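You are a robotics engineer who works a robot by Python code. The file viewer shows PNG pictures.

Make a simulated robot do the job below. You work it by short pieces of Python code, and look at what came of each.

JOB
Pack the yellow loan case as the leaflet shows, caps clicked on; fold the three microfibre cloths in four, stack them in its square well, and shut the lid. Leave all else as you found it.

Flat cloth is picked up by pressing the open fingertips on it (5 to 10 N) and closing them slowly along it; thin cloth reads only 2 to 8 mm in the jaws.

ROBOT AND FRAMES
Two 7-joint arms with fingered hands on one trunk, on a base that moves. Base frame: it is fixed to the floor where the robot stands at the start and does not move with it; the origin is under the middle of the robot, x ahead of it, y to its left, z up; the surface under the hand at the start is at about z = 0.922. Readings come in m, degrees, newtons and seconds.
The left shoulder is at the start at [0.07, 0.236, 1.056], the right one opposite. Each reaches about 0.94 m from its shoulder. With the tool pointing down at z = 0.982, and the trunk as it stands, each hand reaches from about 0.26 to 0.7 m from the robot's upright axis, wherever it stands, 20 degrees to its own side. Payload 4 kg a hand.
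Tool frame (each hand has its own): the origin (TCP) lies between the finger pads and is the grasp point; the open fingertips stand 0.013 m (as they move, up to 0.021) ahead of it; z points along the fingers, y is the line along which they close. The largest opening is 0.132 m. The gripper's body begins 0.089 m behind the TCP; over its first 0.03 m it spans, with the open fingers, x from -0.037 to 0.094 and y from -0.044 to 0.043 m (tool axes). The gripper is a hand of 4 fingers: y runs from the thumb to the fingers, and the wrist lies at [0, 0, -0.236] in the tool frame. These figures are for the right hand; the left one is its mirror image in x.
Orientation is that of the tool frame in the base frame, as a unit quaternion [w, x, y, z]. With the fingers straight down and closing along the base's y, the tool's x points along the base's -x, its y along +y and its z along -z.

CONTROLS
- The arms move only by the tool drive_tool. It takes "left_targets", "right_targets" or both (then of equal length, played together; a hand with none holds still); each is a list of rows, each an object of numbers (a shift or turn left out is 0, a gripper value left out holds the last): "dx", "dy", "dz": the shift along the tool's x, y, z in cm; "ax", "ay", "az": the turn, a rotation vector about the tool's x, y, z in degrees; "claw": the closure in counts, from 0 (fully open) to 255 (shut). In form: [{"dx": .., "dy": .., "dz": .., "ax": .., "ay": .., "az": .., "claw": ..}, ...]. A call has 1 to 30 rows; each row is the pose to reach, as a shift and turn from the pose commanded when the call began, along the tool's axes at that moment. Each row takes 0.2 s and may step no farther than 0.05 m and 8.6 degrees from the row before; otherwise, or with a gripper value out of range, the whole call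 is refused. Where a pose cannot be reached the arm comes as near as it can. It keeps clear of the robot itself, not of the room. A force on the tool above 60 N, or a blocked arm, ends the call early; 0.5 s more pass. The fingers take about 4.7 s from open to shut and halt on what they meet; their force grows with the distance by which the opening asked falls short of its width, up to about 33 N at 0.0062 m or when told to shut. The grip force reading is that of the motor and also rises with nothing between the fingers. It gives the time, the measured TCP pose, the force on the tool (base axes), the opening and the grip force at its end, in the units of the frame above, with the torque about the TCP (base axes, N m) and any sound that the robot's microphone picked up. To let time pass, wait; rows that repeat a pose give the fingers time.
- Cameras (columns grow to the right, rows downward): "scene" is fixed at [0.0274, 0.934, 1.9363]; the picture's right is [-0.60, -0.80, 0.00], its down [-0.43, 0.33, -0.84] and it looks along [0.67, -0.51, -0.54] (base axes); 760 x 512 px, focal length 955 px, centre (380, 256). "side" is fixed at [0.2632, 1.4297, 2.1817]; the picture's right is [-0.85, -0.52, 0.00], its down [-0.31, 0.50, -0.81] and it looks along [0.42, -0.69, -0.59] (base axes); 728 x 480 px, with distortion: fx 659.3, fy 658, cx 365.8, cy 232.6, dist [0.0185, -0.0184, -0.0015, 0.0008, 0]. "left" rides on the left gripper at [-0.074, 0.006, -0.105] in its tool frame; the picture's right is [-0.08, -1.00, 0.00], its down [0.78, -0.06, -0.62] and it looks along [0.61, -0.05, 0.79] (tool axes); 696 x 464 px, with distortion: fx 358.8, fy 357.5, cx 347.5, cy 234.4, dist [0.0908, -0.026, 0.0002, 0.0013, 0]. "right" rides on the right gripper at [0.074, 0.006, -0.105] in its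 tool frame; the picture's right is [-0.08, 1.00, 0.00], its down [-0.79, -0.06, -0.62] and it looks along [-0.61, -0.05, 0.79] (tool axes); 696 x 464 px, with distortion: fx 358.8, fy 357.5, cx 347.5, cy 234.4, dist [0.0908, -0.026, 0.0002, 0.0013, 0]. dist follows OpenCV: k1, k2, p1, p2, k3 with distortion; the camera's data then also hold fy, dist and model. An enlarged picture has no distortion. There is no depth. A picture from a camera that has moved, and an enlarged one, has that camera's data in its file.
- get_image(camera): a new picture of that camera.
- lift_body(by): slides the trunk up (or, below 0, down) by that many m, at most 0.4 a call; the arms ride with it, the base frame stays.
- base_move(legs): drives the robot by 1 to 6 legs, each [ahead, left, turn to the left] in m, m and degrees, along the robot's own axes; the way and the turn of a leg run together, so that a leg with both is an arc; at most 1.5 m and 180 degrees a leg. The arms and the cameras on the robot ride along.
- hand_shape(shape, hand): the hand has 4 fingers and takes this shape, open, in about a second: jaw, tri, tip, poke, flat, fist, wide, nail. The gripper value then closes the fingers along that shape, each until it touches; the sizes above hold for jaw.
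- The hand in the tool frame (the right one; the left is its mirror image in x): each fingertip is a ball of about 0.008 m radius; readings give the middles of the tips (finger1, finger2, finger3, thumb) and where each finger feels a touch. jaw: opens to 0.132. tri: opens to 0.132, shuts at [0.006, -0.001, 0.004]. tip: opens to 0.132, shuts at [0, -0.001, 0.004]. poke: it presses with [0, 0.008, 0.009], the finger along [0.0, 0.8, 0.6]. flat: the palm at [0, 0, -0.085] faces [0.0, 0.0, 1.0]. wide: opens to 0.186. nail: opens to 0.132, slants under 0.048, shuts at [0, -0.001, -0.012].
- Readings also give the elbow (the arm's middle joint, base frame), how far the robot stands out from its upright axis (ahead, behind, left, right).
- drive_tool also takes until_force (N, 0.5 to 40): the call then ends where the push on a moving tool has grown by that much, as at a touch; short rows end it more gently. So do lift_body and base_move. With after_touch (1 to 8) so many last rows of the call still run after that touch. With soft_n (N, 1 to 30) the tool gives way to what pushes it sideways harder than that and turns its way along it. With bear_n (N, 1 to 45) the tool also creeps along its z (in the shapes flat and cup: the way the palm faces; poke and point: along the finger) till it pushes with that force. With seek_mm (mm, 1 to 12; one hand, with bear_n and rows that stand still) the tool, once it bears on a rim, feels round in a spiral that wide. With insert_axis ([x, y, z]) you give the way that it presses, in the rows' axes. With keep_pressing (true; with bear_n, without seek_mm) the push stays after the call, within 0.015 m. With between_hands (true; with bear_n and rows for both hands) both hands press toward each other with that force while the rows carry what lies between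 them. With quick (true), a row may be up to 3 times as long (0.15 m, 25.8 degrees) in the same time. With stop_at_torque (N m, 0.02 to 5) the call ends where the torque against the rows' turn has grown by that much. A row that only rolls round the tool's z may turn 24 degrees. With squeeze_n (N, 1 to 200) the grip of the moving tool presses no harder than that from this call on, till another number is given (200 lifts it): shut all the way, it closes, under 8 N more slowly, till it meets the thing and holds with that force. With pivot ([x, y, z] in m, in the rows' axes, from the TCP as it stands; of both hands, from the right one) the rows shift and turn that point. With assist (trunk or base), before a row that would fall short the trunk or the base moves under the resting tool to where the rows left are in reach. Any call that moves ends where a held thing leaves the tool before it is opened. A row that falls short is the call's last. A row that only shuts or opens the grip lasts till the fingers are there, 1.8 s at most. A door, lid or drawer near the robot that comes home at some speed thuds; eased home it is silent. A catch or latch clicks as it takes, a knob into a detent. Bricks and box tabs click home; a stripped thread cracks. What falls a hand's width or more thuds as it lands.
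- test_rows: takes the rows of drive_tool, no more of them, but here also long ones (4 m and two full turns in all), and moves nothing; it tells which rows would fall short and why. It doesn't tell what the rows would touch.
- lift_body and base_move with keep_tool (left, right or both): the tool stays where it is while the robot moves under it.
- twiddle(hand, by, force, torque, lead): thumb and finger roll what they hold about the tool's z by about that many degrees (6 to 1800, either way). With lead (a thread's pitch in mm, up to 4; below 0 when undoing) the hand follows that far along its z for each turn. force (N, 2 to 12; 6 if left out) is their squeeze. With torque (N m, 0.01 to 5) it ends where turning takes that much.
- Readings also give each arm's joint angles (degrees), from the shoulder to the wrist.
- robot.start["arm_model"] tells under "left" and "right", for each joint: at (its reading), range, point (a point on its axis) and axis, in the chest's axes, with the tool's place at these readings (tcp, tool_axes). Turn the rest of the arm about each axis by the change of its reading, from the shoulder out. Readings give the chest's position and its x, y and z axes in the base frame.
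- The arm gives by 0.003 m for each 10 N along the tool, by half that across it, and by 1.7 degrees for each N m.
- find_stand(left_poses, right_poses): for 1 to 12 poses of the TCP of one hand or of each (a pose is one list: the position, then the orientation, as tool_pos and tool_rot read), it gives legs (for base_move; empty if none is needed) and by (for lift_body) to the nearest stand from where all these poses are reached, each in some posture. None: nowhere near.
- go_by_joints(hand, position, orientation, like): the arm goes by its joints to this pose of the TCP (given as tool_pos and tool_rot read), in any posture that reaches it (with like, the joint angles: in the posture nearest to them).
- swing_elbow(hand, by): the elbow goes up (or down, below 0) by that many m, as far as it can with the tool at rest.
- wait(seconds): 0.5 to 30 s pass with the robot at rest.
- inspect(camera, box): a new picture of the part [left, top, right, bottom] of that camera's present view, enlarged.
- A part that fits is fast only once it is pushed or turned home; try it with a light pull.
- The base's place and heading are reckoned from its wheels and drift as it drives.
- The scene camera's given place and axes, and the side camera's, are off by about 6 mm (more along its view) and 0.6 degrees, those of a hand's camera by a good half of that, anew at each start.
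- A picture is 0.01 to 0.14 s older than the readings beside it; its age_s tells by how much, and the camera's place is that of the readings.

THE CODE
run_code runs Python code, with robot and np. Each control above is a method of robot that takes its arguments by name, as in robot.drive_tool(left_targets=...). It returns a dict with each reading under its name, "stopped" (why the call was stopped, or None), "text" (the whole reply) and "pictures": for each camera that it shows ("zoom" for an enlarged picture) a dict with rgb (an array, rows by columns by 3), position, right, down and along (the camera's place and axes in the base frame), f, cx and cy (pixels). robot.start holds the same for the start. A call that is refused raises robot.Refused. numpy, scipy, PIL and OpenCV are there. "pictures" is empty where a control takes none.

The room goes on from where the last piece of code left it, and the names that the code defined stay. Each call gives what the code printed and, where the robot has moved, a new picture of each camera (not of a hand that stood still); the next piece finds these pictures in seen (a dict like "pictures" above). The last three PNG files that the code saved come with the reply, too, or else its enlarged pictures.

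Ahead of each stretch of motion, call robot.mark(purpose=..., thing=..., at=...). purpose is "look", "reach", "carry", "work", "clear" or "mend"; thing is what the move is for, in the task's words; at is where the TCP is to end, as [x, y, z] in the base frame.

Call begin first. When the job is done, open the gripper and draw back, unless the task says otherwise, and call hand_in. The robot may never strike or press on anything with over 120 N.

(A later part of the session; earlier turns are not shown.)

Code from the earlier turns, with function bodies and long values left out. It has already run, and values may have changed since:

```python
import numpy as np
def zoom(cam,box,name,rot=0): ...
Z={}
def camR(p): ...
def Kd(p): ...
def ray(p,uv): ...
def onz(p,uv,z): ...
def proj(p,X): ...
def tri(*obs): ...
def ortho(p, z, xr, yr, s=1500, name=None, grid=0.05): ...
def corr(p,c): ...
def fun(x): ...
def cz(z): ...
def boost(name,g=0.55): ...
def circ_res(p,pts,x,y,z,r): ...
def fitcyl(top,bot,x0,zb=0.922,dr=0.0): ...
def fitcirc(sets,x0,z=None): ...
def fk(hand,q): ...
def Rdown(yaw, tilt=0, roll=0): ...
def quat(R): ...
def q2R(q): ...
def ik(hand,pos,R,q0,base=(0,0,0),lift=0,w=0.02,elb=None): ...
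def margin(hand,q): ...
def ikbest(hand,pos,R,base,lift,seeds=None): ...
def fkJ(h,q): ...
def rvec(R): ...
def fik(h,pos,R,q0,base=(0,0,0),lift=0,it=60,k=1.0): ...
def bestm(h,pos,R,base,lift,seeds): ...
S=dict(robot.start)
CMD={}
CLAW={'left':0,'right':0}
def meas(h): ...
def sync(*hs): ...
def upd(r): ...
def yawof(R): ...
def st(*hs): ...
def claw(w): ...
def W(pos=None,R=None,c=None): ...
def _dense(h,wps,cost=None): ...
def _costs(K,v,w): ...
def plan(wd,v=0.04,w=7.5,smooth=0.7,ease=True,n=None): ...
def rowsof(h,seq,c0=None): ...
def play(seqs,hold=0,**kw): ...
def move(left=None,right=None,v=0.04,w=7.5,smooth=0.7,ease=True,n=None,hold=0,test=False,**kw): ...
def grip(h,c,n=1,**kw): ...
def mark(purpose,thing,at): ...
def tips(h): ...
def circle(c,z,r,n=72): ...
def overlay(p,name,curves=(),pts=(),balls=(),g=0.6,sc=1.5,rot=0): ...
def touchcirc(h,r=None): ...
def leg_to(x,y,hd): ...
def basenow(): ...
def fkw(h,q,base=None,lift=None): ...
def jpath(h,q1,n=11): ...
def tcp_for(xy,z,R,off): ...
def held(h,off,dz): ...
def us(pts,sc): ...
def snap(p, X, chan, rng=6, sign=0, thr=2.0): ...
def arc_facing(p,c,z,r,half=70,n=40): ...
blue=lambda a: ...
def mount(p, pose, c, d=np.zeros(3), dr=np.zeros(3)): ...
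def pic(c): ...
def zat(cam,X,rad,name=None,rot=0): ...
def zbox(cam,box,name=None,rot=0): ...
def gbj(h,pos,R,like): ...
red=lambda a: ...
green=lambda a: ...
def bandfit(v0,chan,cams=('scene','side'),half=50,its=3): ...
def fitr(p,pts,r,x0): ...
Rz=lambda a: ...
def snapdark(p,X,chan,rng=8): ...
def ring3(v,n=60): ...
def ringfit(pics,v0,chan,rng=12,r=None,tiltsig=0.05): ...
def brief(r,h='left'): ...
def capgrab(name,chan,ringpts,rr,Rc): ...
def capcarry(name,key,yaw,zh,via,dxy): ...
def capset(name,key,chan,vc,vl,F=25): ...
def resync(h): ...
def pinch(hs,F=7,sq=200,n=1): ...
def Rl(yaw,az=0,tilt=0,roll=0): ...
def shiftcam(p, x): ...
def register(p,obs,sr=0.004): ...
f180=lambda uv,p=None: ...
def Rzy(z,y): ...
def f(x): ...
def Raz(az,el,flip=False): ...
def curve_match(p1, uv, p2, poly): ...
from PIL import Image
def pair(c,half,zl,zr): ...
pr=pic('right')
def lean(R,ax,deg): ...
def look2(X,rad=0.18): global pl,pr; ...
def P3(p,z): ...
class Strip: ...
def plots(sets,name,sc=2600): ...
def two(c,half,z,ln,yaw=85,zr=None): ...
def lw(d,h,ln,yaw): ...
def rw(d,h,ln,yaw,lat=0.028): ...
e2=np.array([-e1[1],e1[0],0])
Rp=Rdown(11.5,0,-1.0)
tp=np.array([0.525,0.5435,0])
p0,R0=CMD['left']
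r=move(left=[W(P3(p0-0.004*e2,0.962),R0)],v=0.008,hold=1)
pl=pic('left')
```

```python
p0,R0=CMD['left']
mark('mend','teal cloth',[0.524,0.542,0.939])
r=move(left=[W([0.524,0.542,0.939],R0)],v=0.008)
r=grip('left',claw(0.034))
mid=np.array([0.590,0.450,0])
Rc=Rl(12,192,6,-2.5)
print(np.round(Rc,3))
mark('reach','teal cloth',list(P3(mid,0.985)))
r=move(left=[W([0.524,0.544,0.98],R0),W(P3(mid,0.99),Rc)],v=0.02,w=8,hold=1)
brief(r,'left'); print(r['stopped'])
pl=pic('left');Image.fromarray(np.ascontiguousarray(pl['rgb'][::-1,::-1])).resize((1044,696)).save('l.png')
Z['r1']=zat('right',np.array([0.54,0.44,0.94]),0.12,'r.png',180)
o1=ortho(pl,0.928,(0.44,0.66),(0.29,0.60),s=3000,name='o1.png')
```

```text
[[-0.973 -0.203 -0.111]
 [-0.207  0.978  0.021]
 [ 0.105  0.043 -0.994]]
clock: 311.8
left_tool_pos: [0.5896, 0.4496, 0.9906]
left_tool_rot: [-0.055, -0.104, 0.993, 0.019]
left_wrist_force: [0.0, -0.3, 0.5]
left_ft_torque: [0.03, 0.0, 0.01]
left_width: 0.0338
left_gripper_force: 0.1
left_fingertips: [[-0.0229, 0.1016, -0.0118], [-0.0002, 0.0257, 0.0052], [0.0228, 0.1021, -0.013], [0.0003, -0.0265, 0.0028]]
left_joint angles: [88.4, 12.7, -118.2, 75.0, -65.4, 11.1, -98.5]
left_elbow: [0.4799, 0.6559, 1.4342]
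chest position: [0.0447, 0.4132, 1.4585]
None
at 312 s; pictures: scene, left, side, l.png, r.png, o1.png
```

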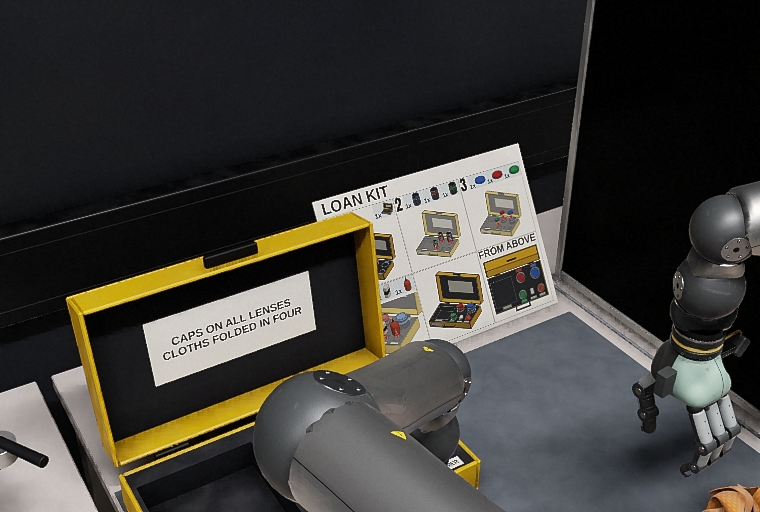

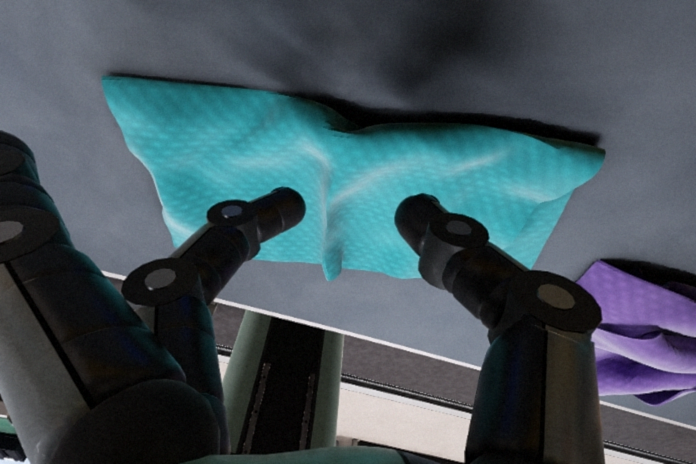

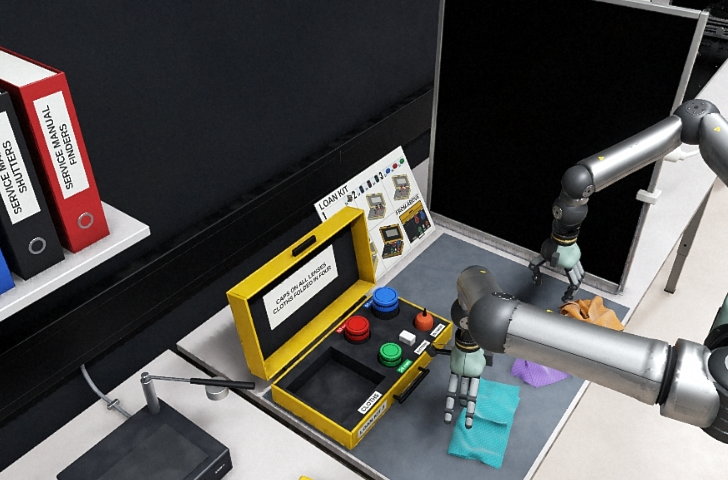

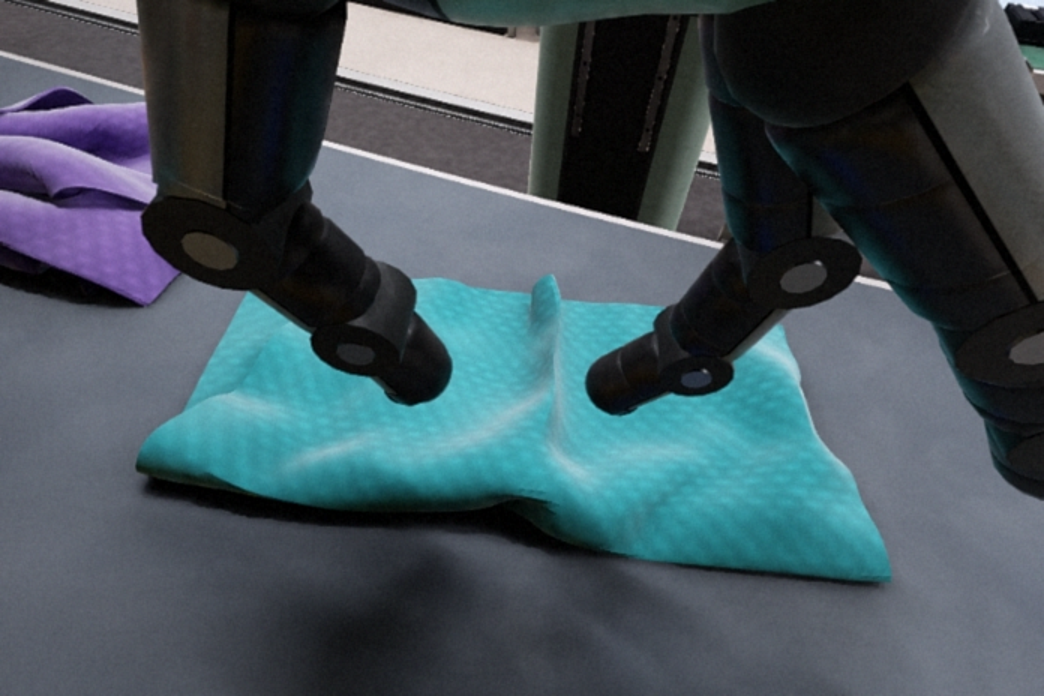

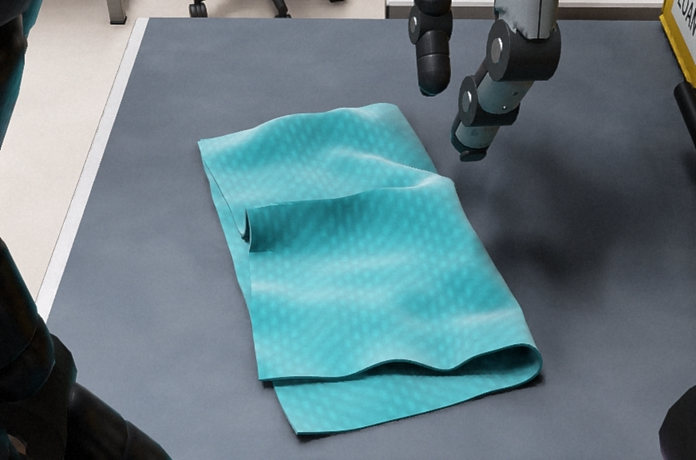

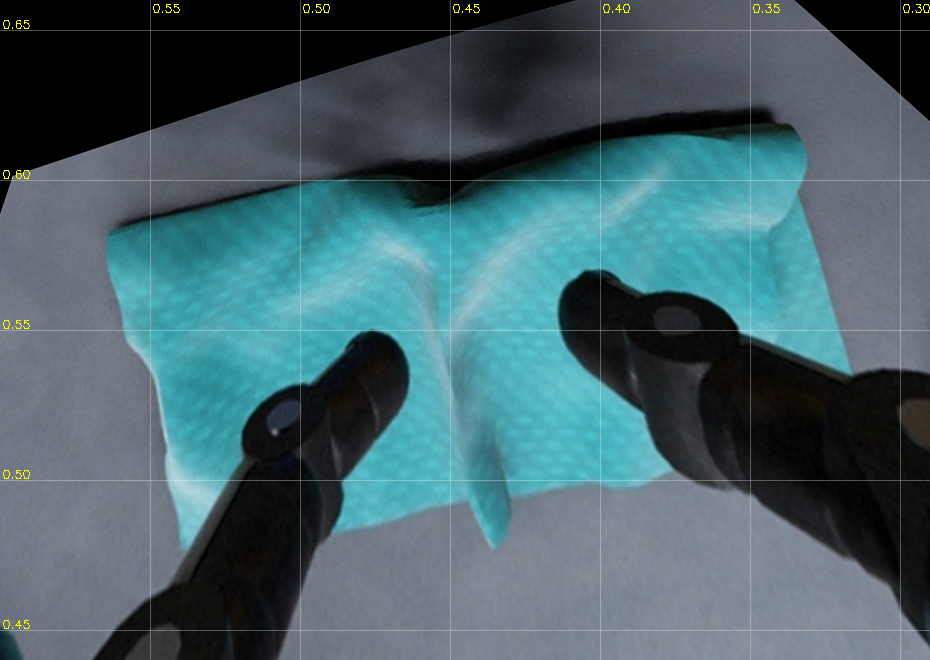

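```python
tp=np.array([0.595,0.448,0]); Rc=Rl(10,190,5,-2.0)
mark('reach','teal cloth',list(P3(tp,0.935)))
r=move(left=[W(P3(tp,0.952),Rc)],v=0.015)
r=move(left=[W(P3(tp,0.926),Rc)],v=0.004,until_force=3)
print(r['stopped'],S['left_tool_pos'],r.get('left_touch'))
resync('left')
mark('work','teal cloth',list(P3(tp,0.934)))
r=pinch('left',F=7,n=2)
brief(r,'left'); print(r['stopped'])
pl=pic('left');Image.fromarray(np.ascontiguousarray(pl['rgb'][::-1,::-1])).resize((1044,696)).save('l.png')
Z['r1']=zat('right',np.array([0.54,0.44,0.94]),0.12,'r.png',180)
```

```text
STOPPED: stopped in row 5 (left hand): the force on the tool changed by as much as was asked; the commanded pose now lies on the row's line, as far along as the tool got
stopped in row 5 (left hand): the force on the tool changed by as much as was asked; the commanded pose now lies on the row's line, as far along as the tool got [0.595, 0.4489, 0.9417] None
clock: 317.4
left_tool_pos: [0.5938, 0.4474, 0.9349]
left_tool_rot: [-0.045, -0.088, 0.995, 0.015]
left_wrist_force: [0.1, -2.4, 4.6]
left_mean force: [0.14, -1.47, 4.48]
left_ft_torque: [0.04, -0.05, -0.01]
left_width: 0.0043
left_gripper_force: 33.3
left_fingertips: [[-0.0223, 0.0895, -0.0023], [0.0002, -0.0014, 0.0033], [0.0228, 0.0911, -0.0037], [-0.0003, -0.0168, 0.0032]]
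left_joint angles: [82.8, 9.6, -121.1, 67.9, -60.3, 9.1, -102.7]
left_elbow: [0.4761, 0.639, 1.3991]
chest position: [0.0442, 0.4131, 1.4585]
None
at 317 s; pictures: scene, left, side, l.png, r.png
```

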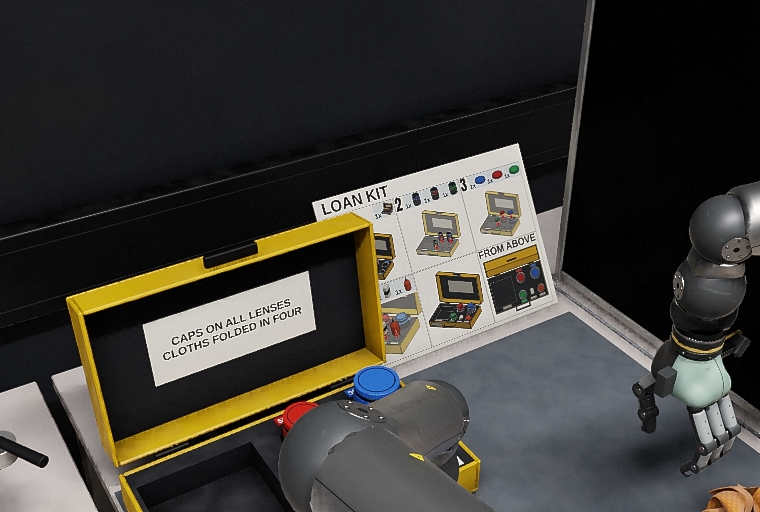

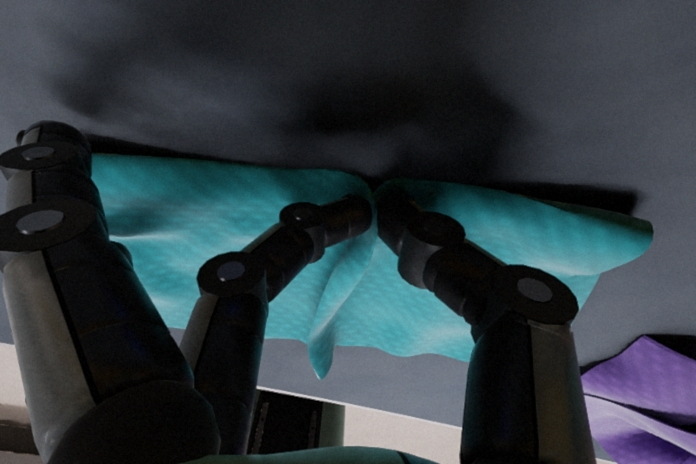

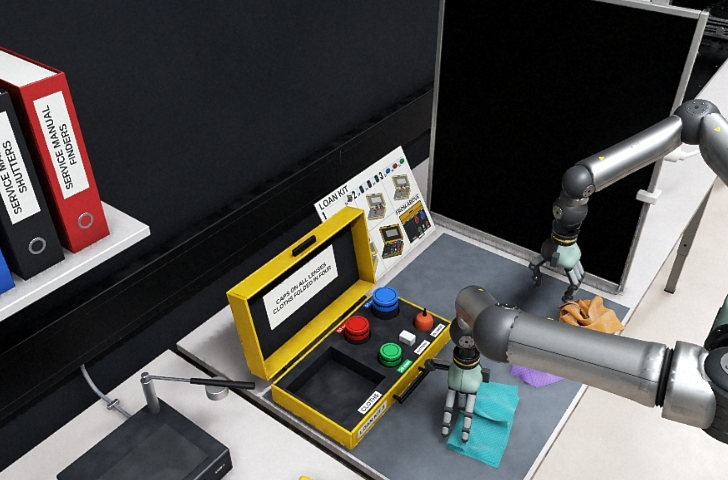

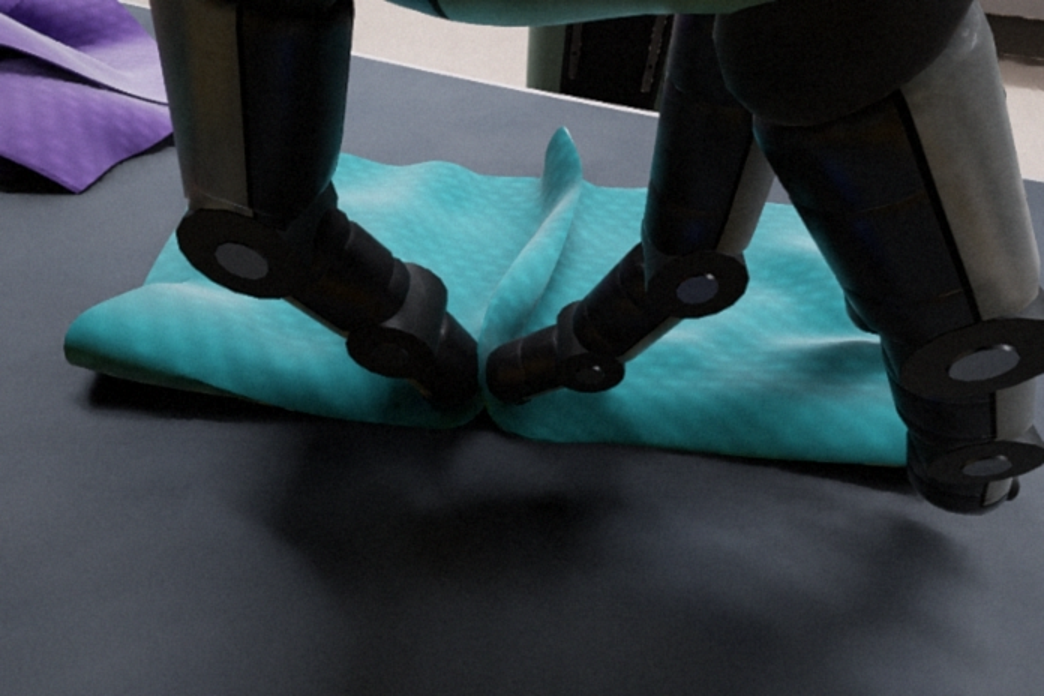

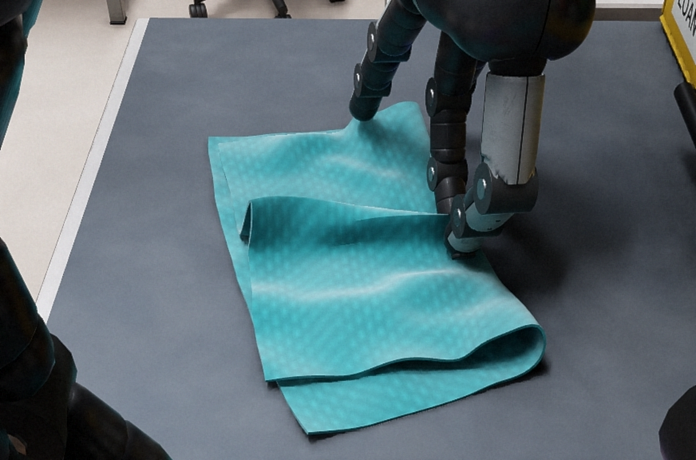

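```python
resync('left')
p0,R0=CMD['left']
mark('work','teal cloth',[0.60,0.449,1.005])
r=upd(robot.hand_shape(shape='tip',hand='right')); sync('right'); CLAW['right']=0
L=[W(P3(p0,0.96),R0),W([0.605,0.449,1.005],Rl(10,190,14,-2))]
Rr=[W([0.47,0.27,1.10],Rl(50,12,10),claw(0.06)),W([0.475,0.42,1.05],Rl(12,12,20),claw(0.04))]
move(left=L,right=Rr,v=0.025,w=7,test=True)
r=move(left=L,right=Rr,v=0.025,w=7,hold=2)
brief(r,'both'); print(r['stopped'])
look2([0.55,0.44,0.96],0.14)
```

```text
18 rows: every row is in reach
left fingertips at the last pose, as now bent (base frame): [[0.613, 0.53, 0.998], [0.604, 0.45, 1.002], [0.569, 0.524, 1.009], [0.607, 0.434, 1.002]]
right fingertips at the last pose, as now bent (base frame): [[0.432, 0.509, 1.048], [0.462, 0.492, 1.044], [0.474, 0.518, 1.064], [0.492, 0.35, 1.045]]
clock: 323.4
left_tool_pos: [0.6053, 0.4503, 1.0049]
left_tool_rot: [-0.125, -0.083, 0.989, 0.007]
left_wrist_force: [0.1, -0.3, 0.3]
left_mean force: [0.33, -0.05, 0.39]
left_ft_torque: [0.05, 0.0, -0.01]
left_width: 0.0043
left_gripper_force: 32.9
left_fingertips: [[-0.0233, 0.077, 0.0041], [0.0002, -0.0014, 0.0033], [0.0223, 0.0772, 0.0048], [-0.0003, -0.0168, 0.0032]]
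left_joint angles: [88.4, 8.1, -120.2, 61.1, -68.9, 25.3, -110.1]
left_elbow: [0.4802, 0.6291, 1.4329]
right_tool_pos: [0.4757, 0.4199, 1.0499]
right_tool_rot: [0.17, -0.103, 0.98, 0.018]
right_wrist_force: [-0.2, 0.2, -0.1]
right_mean force: [-0.08, 0.2, -0.14]
right_ft_torque: [-0.03, -0.03, -0.01]
right_width: 0.0403
right_gripper_force: 0.0
right_fingertips: [[0.0238, 0.1014, -0.0113], [-0.0006, 0.0276, 0.0051], [-0.0226, 0.1017, -0.0106], [-0.0001, -0.0301, 0.0043]]
right_joint angles: [90.5, 4.1, -111.2, 111.9, -69.7, -27.2, 88.5]
right_elbow: [0.4319, 0.1429, 1.4511]
chest position: [0.0451, 0.415, 1.4584]
None
at 323 s; pictures: scene, right, left, side, s2.png, l.png, r.png
```

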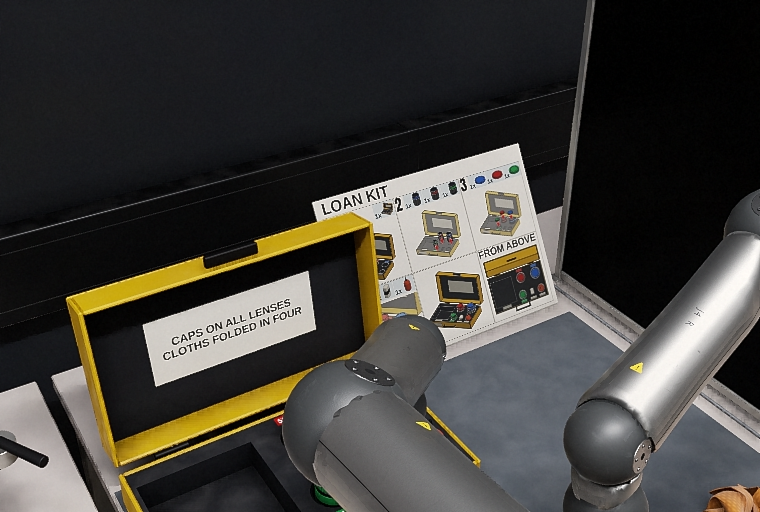

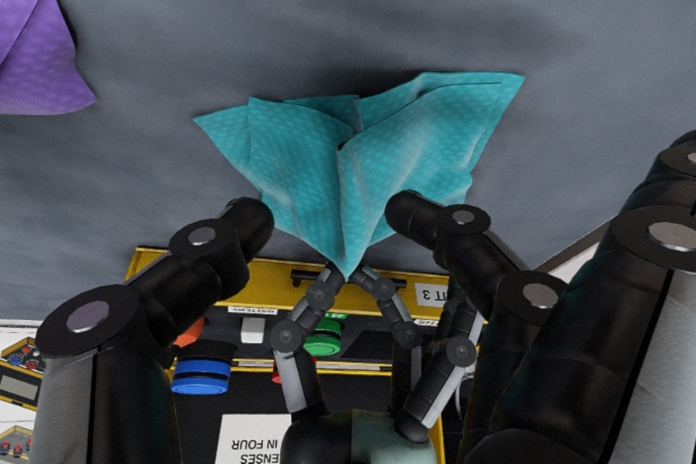

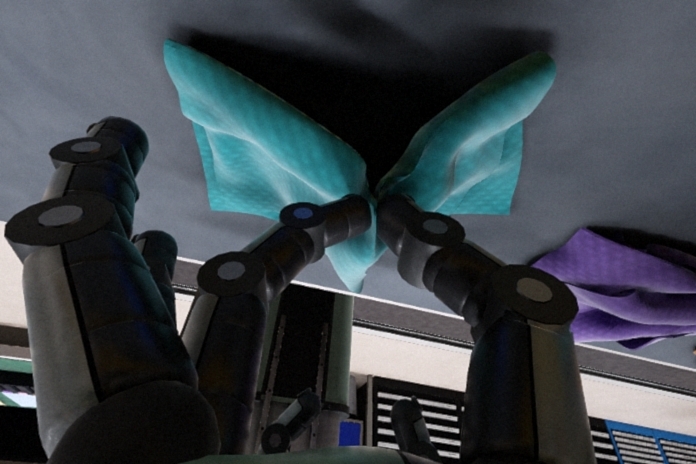

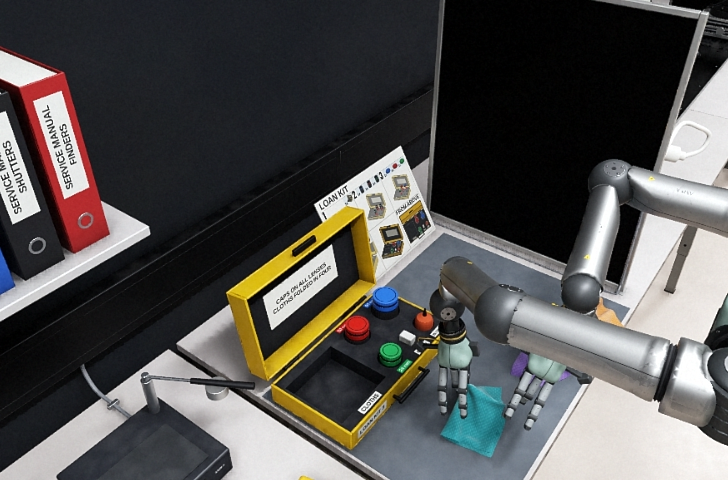

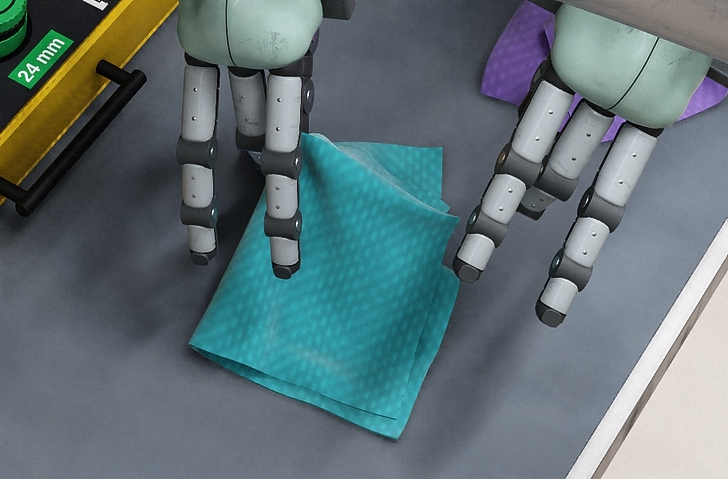

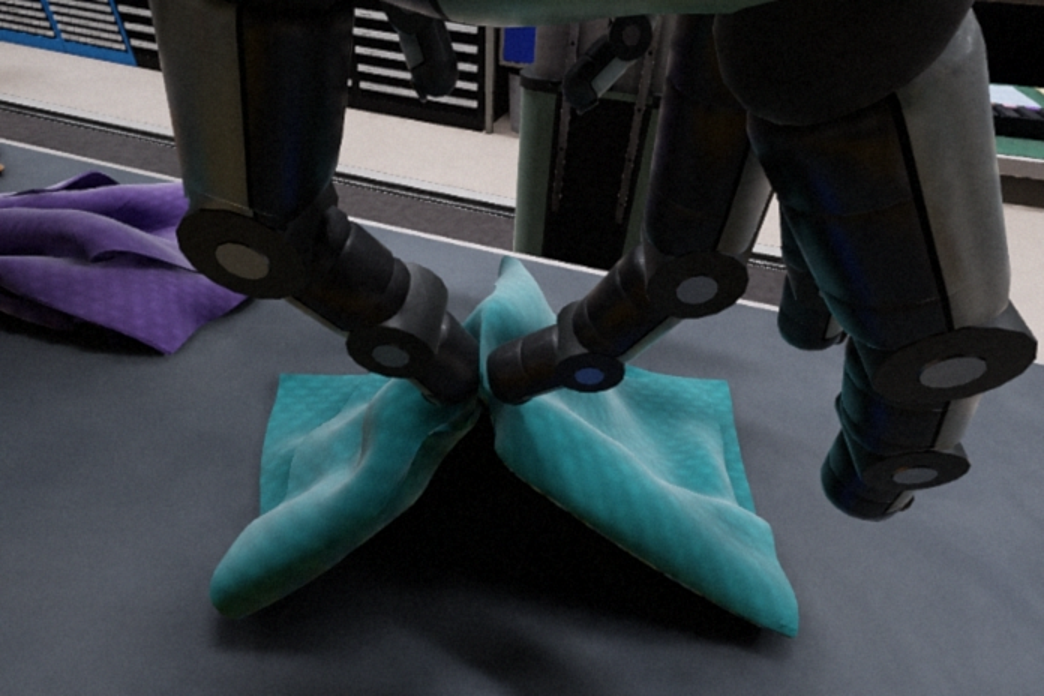

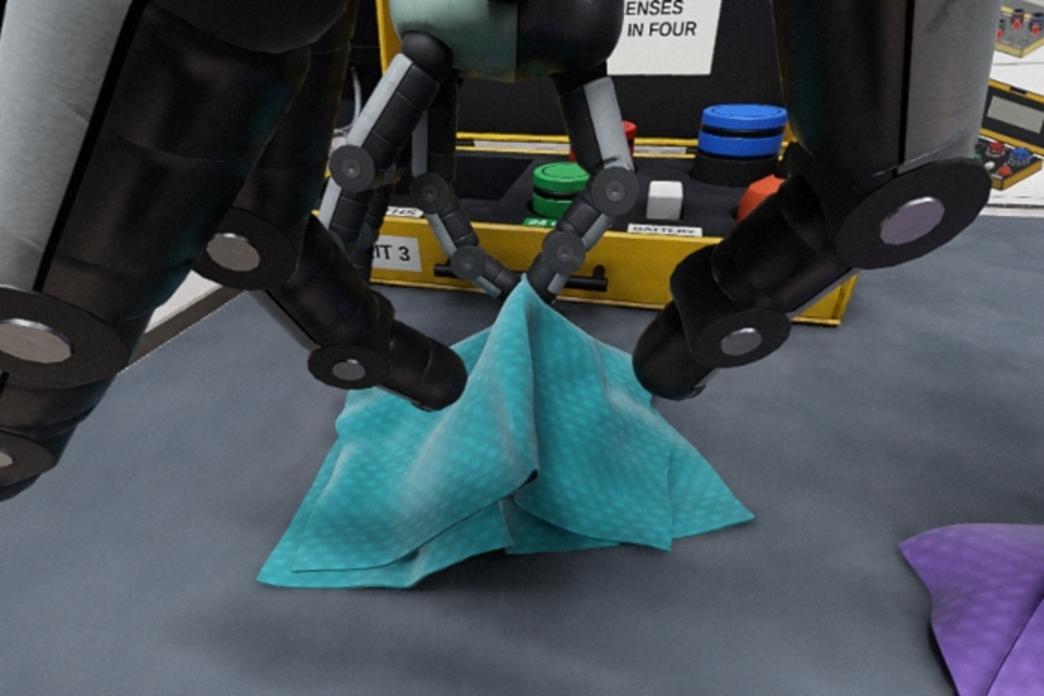

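```python
Z['r1']=zbox('right',[240,50,480,210],'r.png',180)
Z['s1']=zat('side',np.array([0.52,0.44,0.965]),0.07,'s1.png')
print(tri((pr,(339,148)),(Z['s2'],(459,218))), tri((pr,(339,148)),(pl,(358,293))))
```

```text
(array([0.5026, 0.4245, 0.9878]), array([0.0024, 0.0024])) (array([0.5097, 0.4242, 0.9783]), array([0.0027, 0.0027]))
at 323 s; pictures: r.png, s1.png
```

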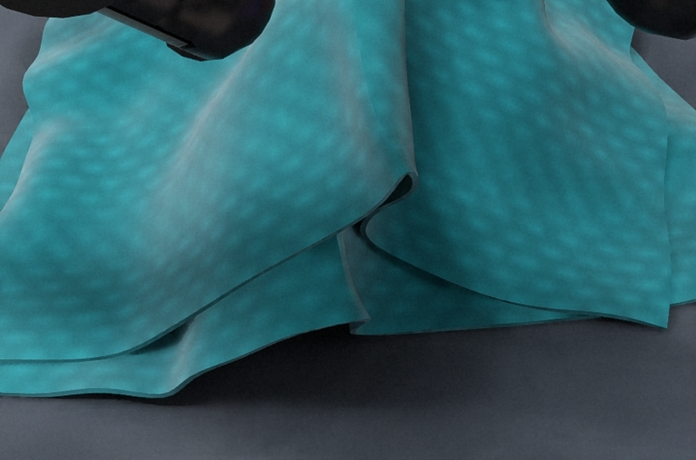

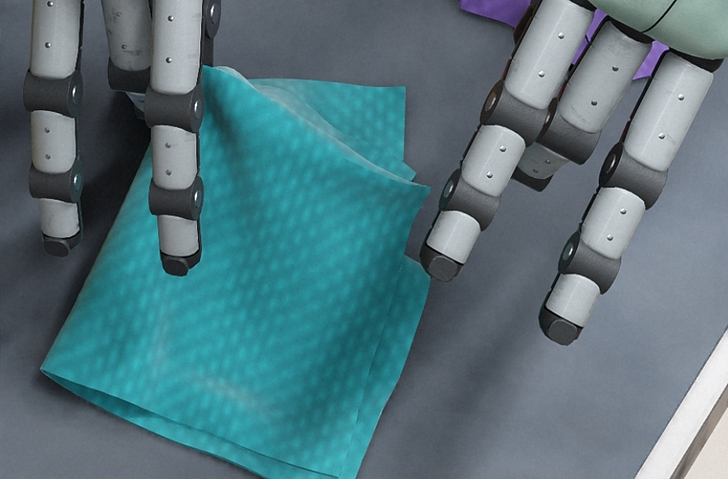

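```python
zr=Z['r1']
Ci=onz(pr,(524,76),0.925); Di=onz(pr,(194,119),0.925)
print(Ci,Di)
for z in (0.925,0.935,0.945): print(z,onz(zr,f180((368,319)),z),onz(zr,f180((352,333)),z),onz(zr,f180((350,324)),z),onz(zr,f180((175,395)),z))
print('side inner edge',tri((zr,f180((368,319))),(Z['s1'],(430,277))),tri((zr,f180((368,319))),(Z['s1'],(406,254))))
Z['r2']=zbox('right',[310,80,400,160],'r.png',180)
Z['s3']=zat('side',np.array([0.50,0.44,0.95]),0.035,'s3.png')
o1=ortho(pr,0.927,(0.44,0.60),(0.30,0.56),s=3500,name='o1.png',grid=0.02)
```

```text
[0.4911 0.5365 0.925 ] [0.5471 0.3353 0.925 ]
0.925 [0.5184 0.4371 0.925 ] [0.5144 0.44   0.925 ] [0.5166 0.4408 0.925 ] [0.4952 0.4739 0.925 ]
0.935 [0.5109 0.4356 0.935 ] [0.5071 0.4384 0.935 ] [0.5092 0.4392 0.935 ] [0.4889 0.4706 0.935 ]
0.945 [0.5034 0.4342 0.945 ] [0.4998 0.4368 0.945 ] [0.5018 0.4376 0.945 ] [0.4825 0.4673 0.945 ]
side inner edge (array([0.4956, 0.4332, 0.9542]), array([0.0008, 0.0008])) (array([0.503 , 0.4313, 0.9527]), array([0.0049, 0.0049]))
at 323 s; pictures: r.png, s3.png, o1.png
```

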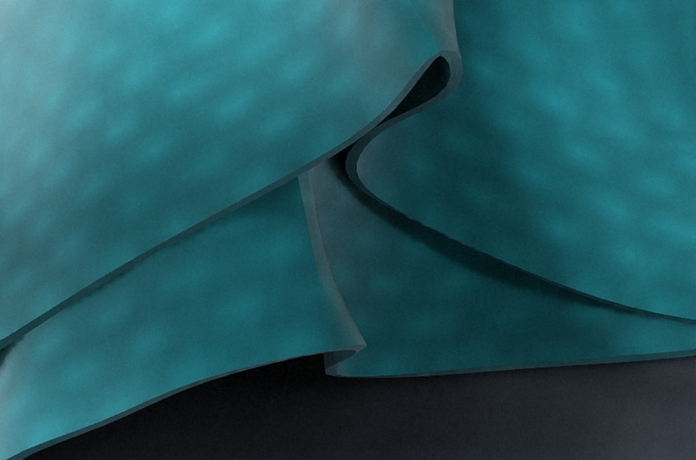

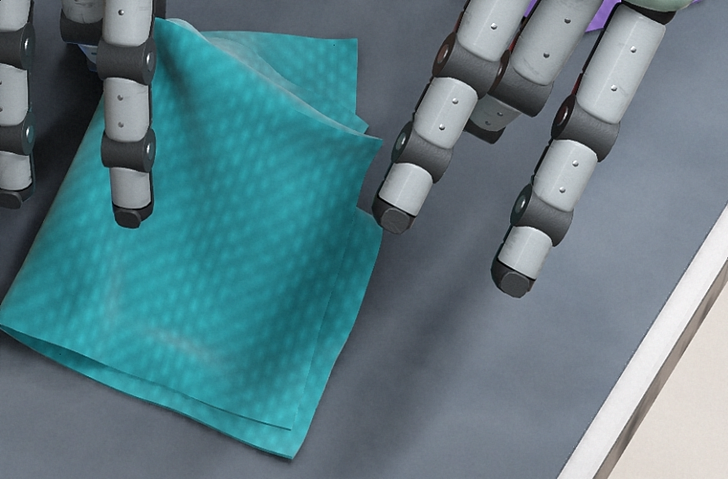

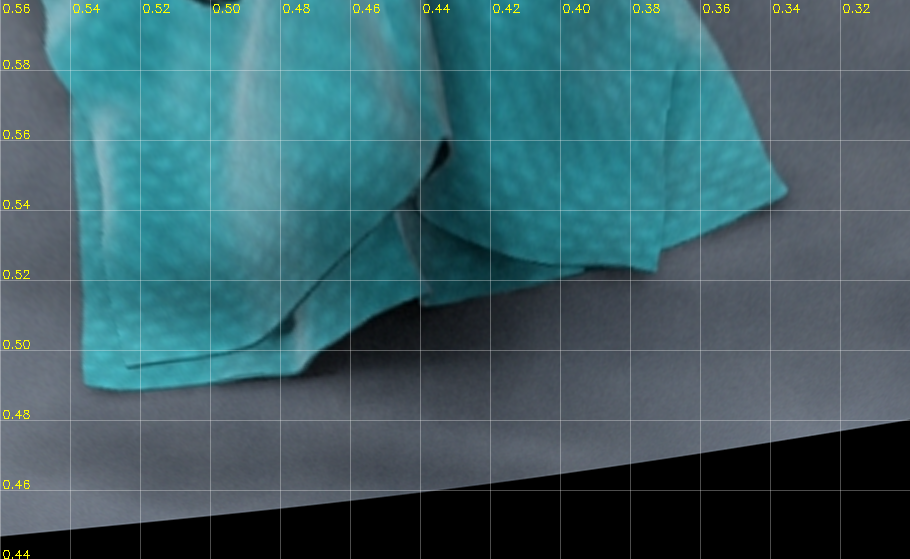

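```python
Rg=Rl(12,12,40)
tg=np.array([0.503,0.435,0.950])
mark('reach','teal cloth',list(tg))
move(right=[W(tg-0.035*Rg[:,2],Rg),W(tg,Rg)],v=0.02,test=True)
r=move(right=[W(tg-0.035*Rg[:,2],Rg,claw(0.022))],v=0.02,w=5,hold=2)
brief(r,'right')
pr0=pr; pr=pic('right')
Z['r3']=zbox('right',[220,90,460,250],'r.png',180)
Z['s3']=zat('side',np.array([0.50,0.44,0.96]),0.07,'s3.png')
```

```text
7 rows: every row is in reach
right fingertips at the last pose, as now bent (base frame): [[0.458, 0.529, 0.943], [0.501, 0.463, 0.946], [0.494, 0.536, 0.972], [0.512, 0.406, 0.947]]
clock: 325.1
right_tool_pos: [0.4815, 0.4303, 0.976]
right_tool_rot: [0.339, -0.1, 0.935, 0.033]
right_wrist_force: [-0.2, -0.2, 0.0]
right_mean force: [-0.02, -0.04, -0.05]
right_ft_torque: [0.04, 0.0, 0.01]
right_width: 0.0215
right_gripper_force: 0.0
right_fingertips: [[0.0228, 0.1039, -0.0118], [0.0, 0.019, 0.005], [-0.0231, 0.1023, -0.0118], [0.0007, -0.0213, 0.004]]
right_joint angles: [80.3, -2.0, -126.0, 108.4, -58.9, -60.0, 90.2]
right_elbow: [0.425, 0.1761, 1.381]
chest position: [0.045, 0.4151, 1.4575]
at 325 s; pictures: scene, right, side, r.png, s3.png
```

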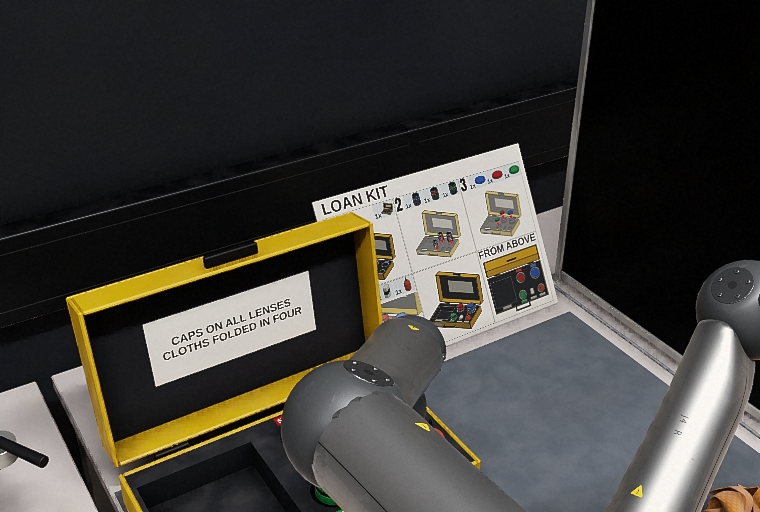

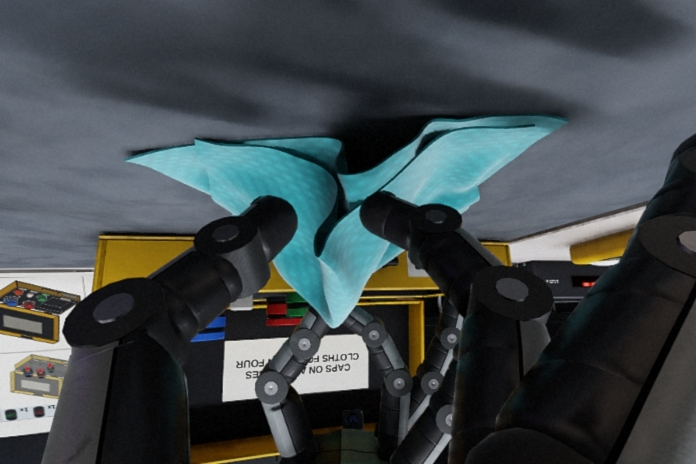

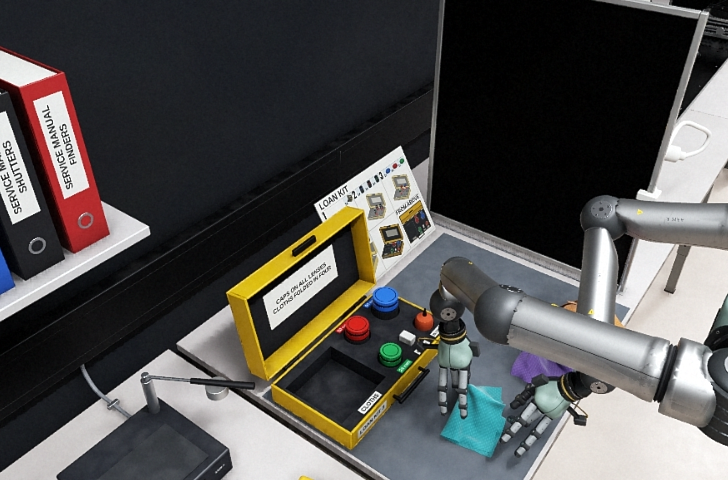

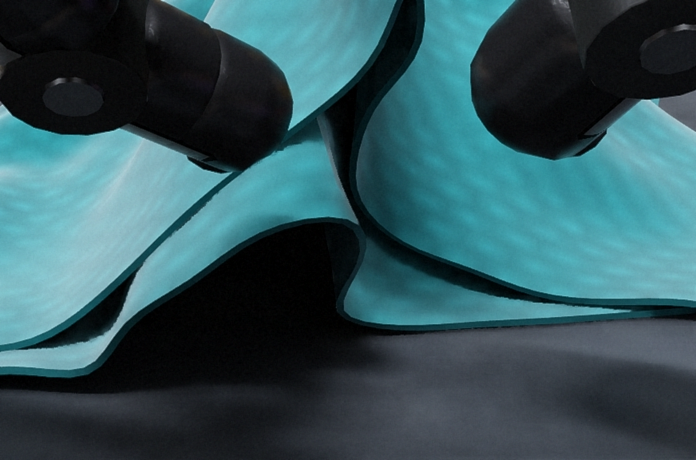

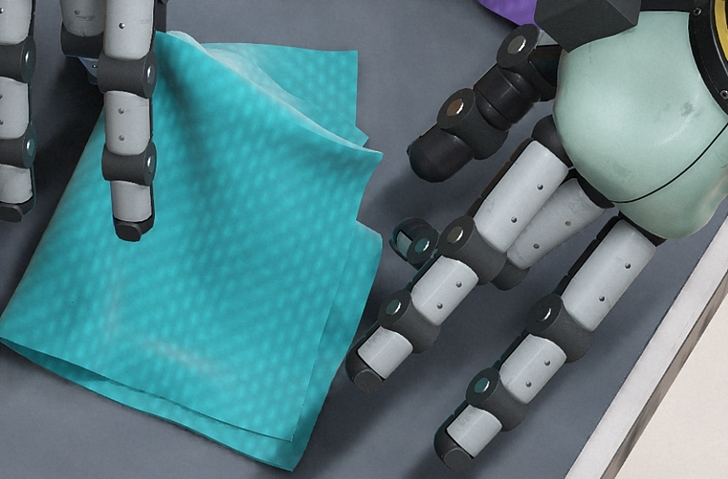

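```python
r2=Z['r2'];r3=Z['r3']
print('inner hump side',tri((r2,f180((366,347))),(r3,f180((360,235)))))
print('inner neck',tri((r2,f180((326,372))),(r3,f180((342,312)))))
print('outer neck',tri((r2,f180((352,165))),(r3,f180((357,185)))))
print('outer top',tri((pr0,(339,148)),(pr,(318,255))))
print('B',tri((pr0,(249,97)),(pr,(195,139))),'A',tri((pr0,(501,83)),(pr,(535,126))))
def epi(pa,uva,pb,poly):
    # point on ray a nearest to polyline in b
    best=None
    poly=np.array([f180(q) for q in poly],float); dens=np.concatenate([np.linspace(poly[i],poly[i+1],20) for i in range(len(poly)-1)])
    for q in dens:
        X,e=tri((pa,f180(uva)),(pb,tuple(q)))
        if best is None or e.sum()<best[1]: best=(X,e.sum())
    return best
for uv in [(385,245),(430,272),(480,290)]: print('outer right edge',epi(r3,uv,r2,[(352,165),(365,195),(420,235),(500,272),(600,305),(696,322)]))
for uv in [(325,220),(280,228),(230,255)]: print('inner edge',epi(r3,uv,r2,[(366,347),(325,352),(240,372),(160,397),(80,428),(10,458)]))
for uv in [(290,140),(235,175),(180,225)]: print('outer left edge',epi(r3,uv,r2,[(420,70),(380,122),(300,175),(200,228),(100,283),(5,345)]))
```

```text
inner hump side (array([0.5022, 0.4341, 0.9465]), array([0.0004, 0.0004]))
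inner neck (array([0.5116, 0.4395, 0.9292]), array([0.0003, 0.0003]))
outer neck (array([0.5254, 0.4382, 0.9458]), array([0.0004, 0.0004]))
outer top (array([0.5038, 0.4262, 0.9836]), array([0.0001, 0.0001]))
B (array([0.5255, 0.372 , 0.9239]), array([0.0003, 0.0003])) A (array([0.4949, 0.5238, 0.9277]), array([0.0002, 0.0002]))
outer right edge (array([0.5286, 0.4338, 0.9336]), np.float64(9.876636005557555e-05))
outer right edge (array([0.5283, 0.4258, 0.9289]), np.float64(0.00023833482745524369))
outer right edge (array([0.5279, 0.4174, 0.926 ]), np.float64(0.00014244070583213747))
inner edge (array([0.4971, 0.4388, 0.9508]), np.float64(1.3660108723181379e-05))
inner edge (array([0.4949, 0.4449, 0.9503]), np.float64(7.990778799920306e-05))
inner edge (array([0.4944, 0.4524, 0.9463]), np.float64(6.208648236313636e-05))
outer left edge (array([0.508 , 0.4454, 0.9593]), np.float64(0.00022273216422734164))
outer left edge (array([0.505 , 0.4538, 0.9546]), np.float64(0.00022699026429770562))
outer left edge (array([0.5048, 0.463 , 0.9464]), np.float64(0.00024394648002284015))
at 325 s; pictures: none, as the robot has not moved
```

```python
L=[W([0.595,0.447,1.025],Rl(10,10,3,-1)),W([0.575,0.444,1.052],Rl(10,10,24,0))]
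move(left=L,v=0.012,w=4,test=True)
mark('work','teal cloth',list(L[-1][0]))
r=move(left=L,v=0.012,w=4,hold=2)
brief(r,'left')
pr=pic('right'); pl=pic('left')
Z['r3']=zbox('right',[160,80,520,320],'r.png',180)
Z['s3']=zat('side',np.array([0.53,0.44,0.98]),0.1,'s3.png')
Image.fromarray(np.ascontiguousarray(pl['rgb'][::-1,::-1])).resize((1044,696)).save('l.png')
```

```text
12 rows: every row is in reach
left fingertips at the last pose, as now bent (base frame): [[0.584, 0.526, 1.058], [0.576, 0.445, 1.049], [0.543, 0.519, 1.039], [0.579, 0.429, 1.049]]
clock: 328.0
left_tool_pos: [0.5752, 0.4459, 1.052]
left_tool_rot: [0.206, -0.086, 0.975, 0.017]
left_wrist_force: [0.0, -0.2, 0.1]
left_mean force: [0.12, -0.09, 0.32]
left_ft_torque: [0.04, 0.03, 0.02]
left_width: 0.0043
left_gripper_force: 32.7
left_fingertips: [[-0.0233, 0.077, 0.0041], [0.0002, -0.0014, 0.0033], [0.0223, 0.0772, 0.0048], [-0.0003, -0.0168, 0.0032]]
left_joint angles: [96.1, 14.7, -118.7, 107.4, -69.6, -25.3, -71.6]
left_elbow: [0.4801, 0.6689, 1.4789]
chest position: [0.0446, 0.4152, 1.4575]
at 328 s; pictures: scene, left, side, r.png, s3.png, l.png
```

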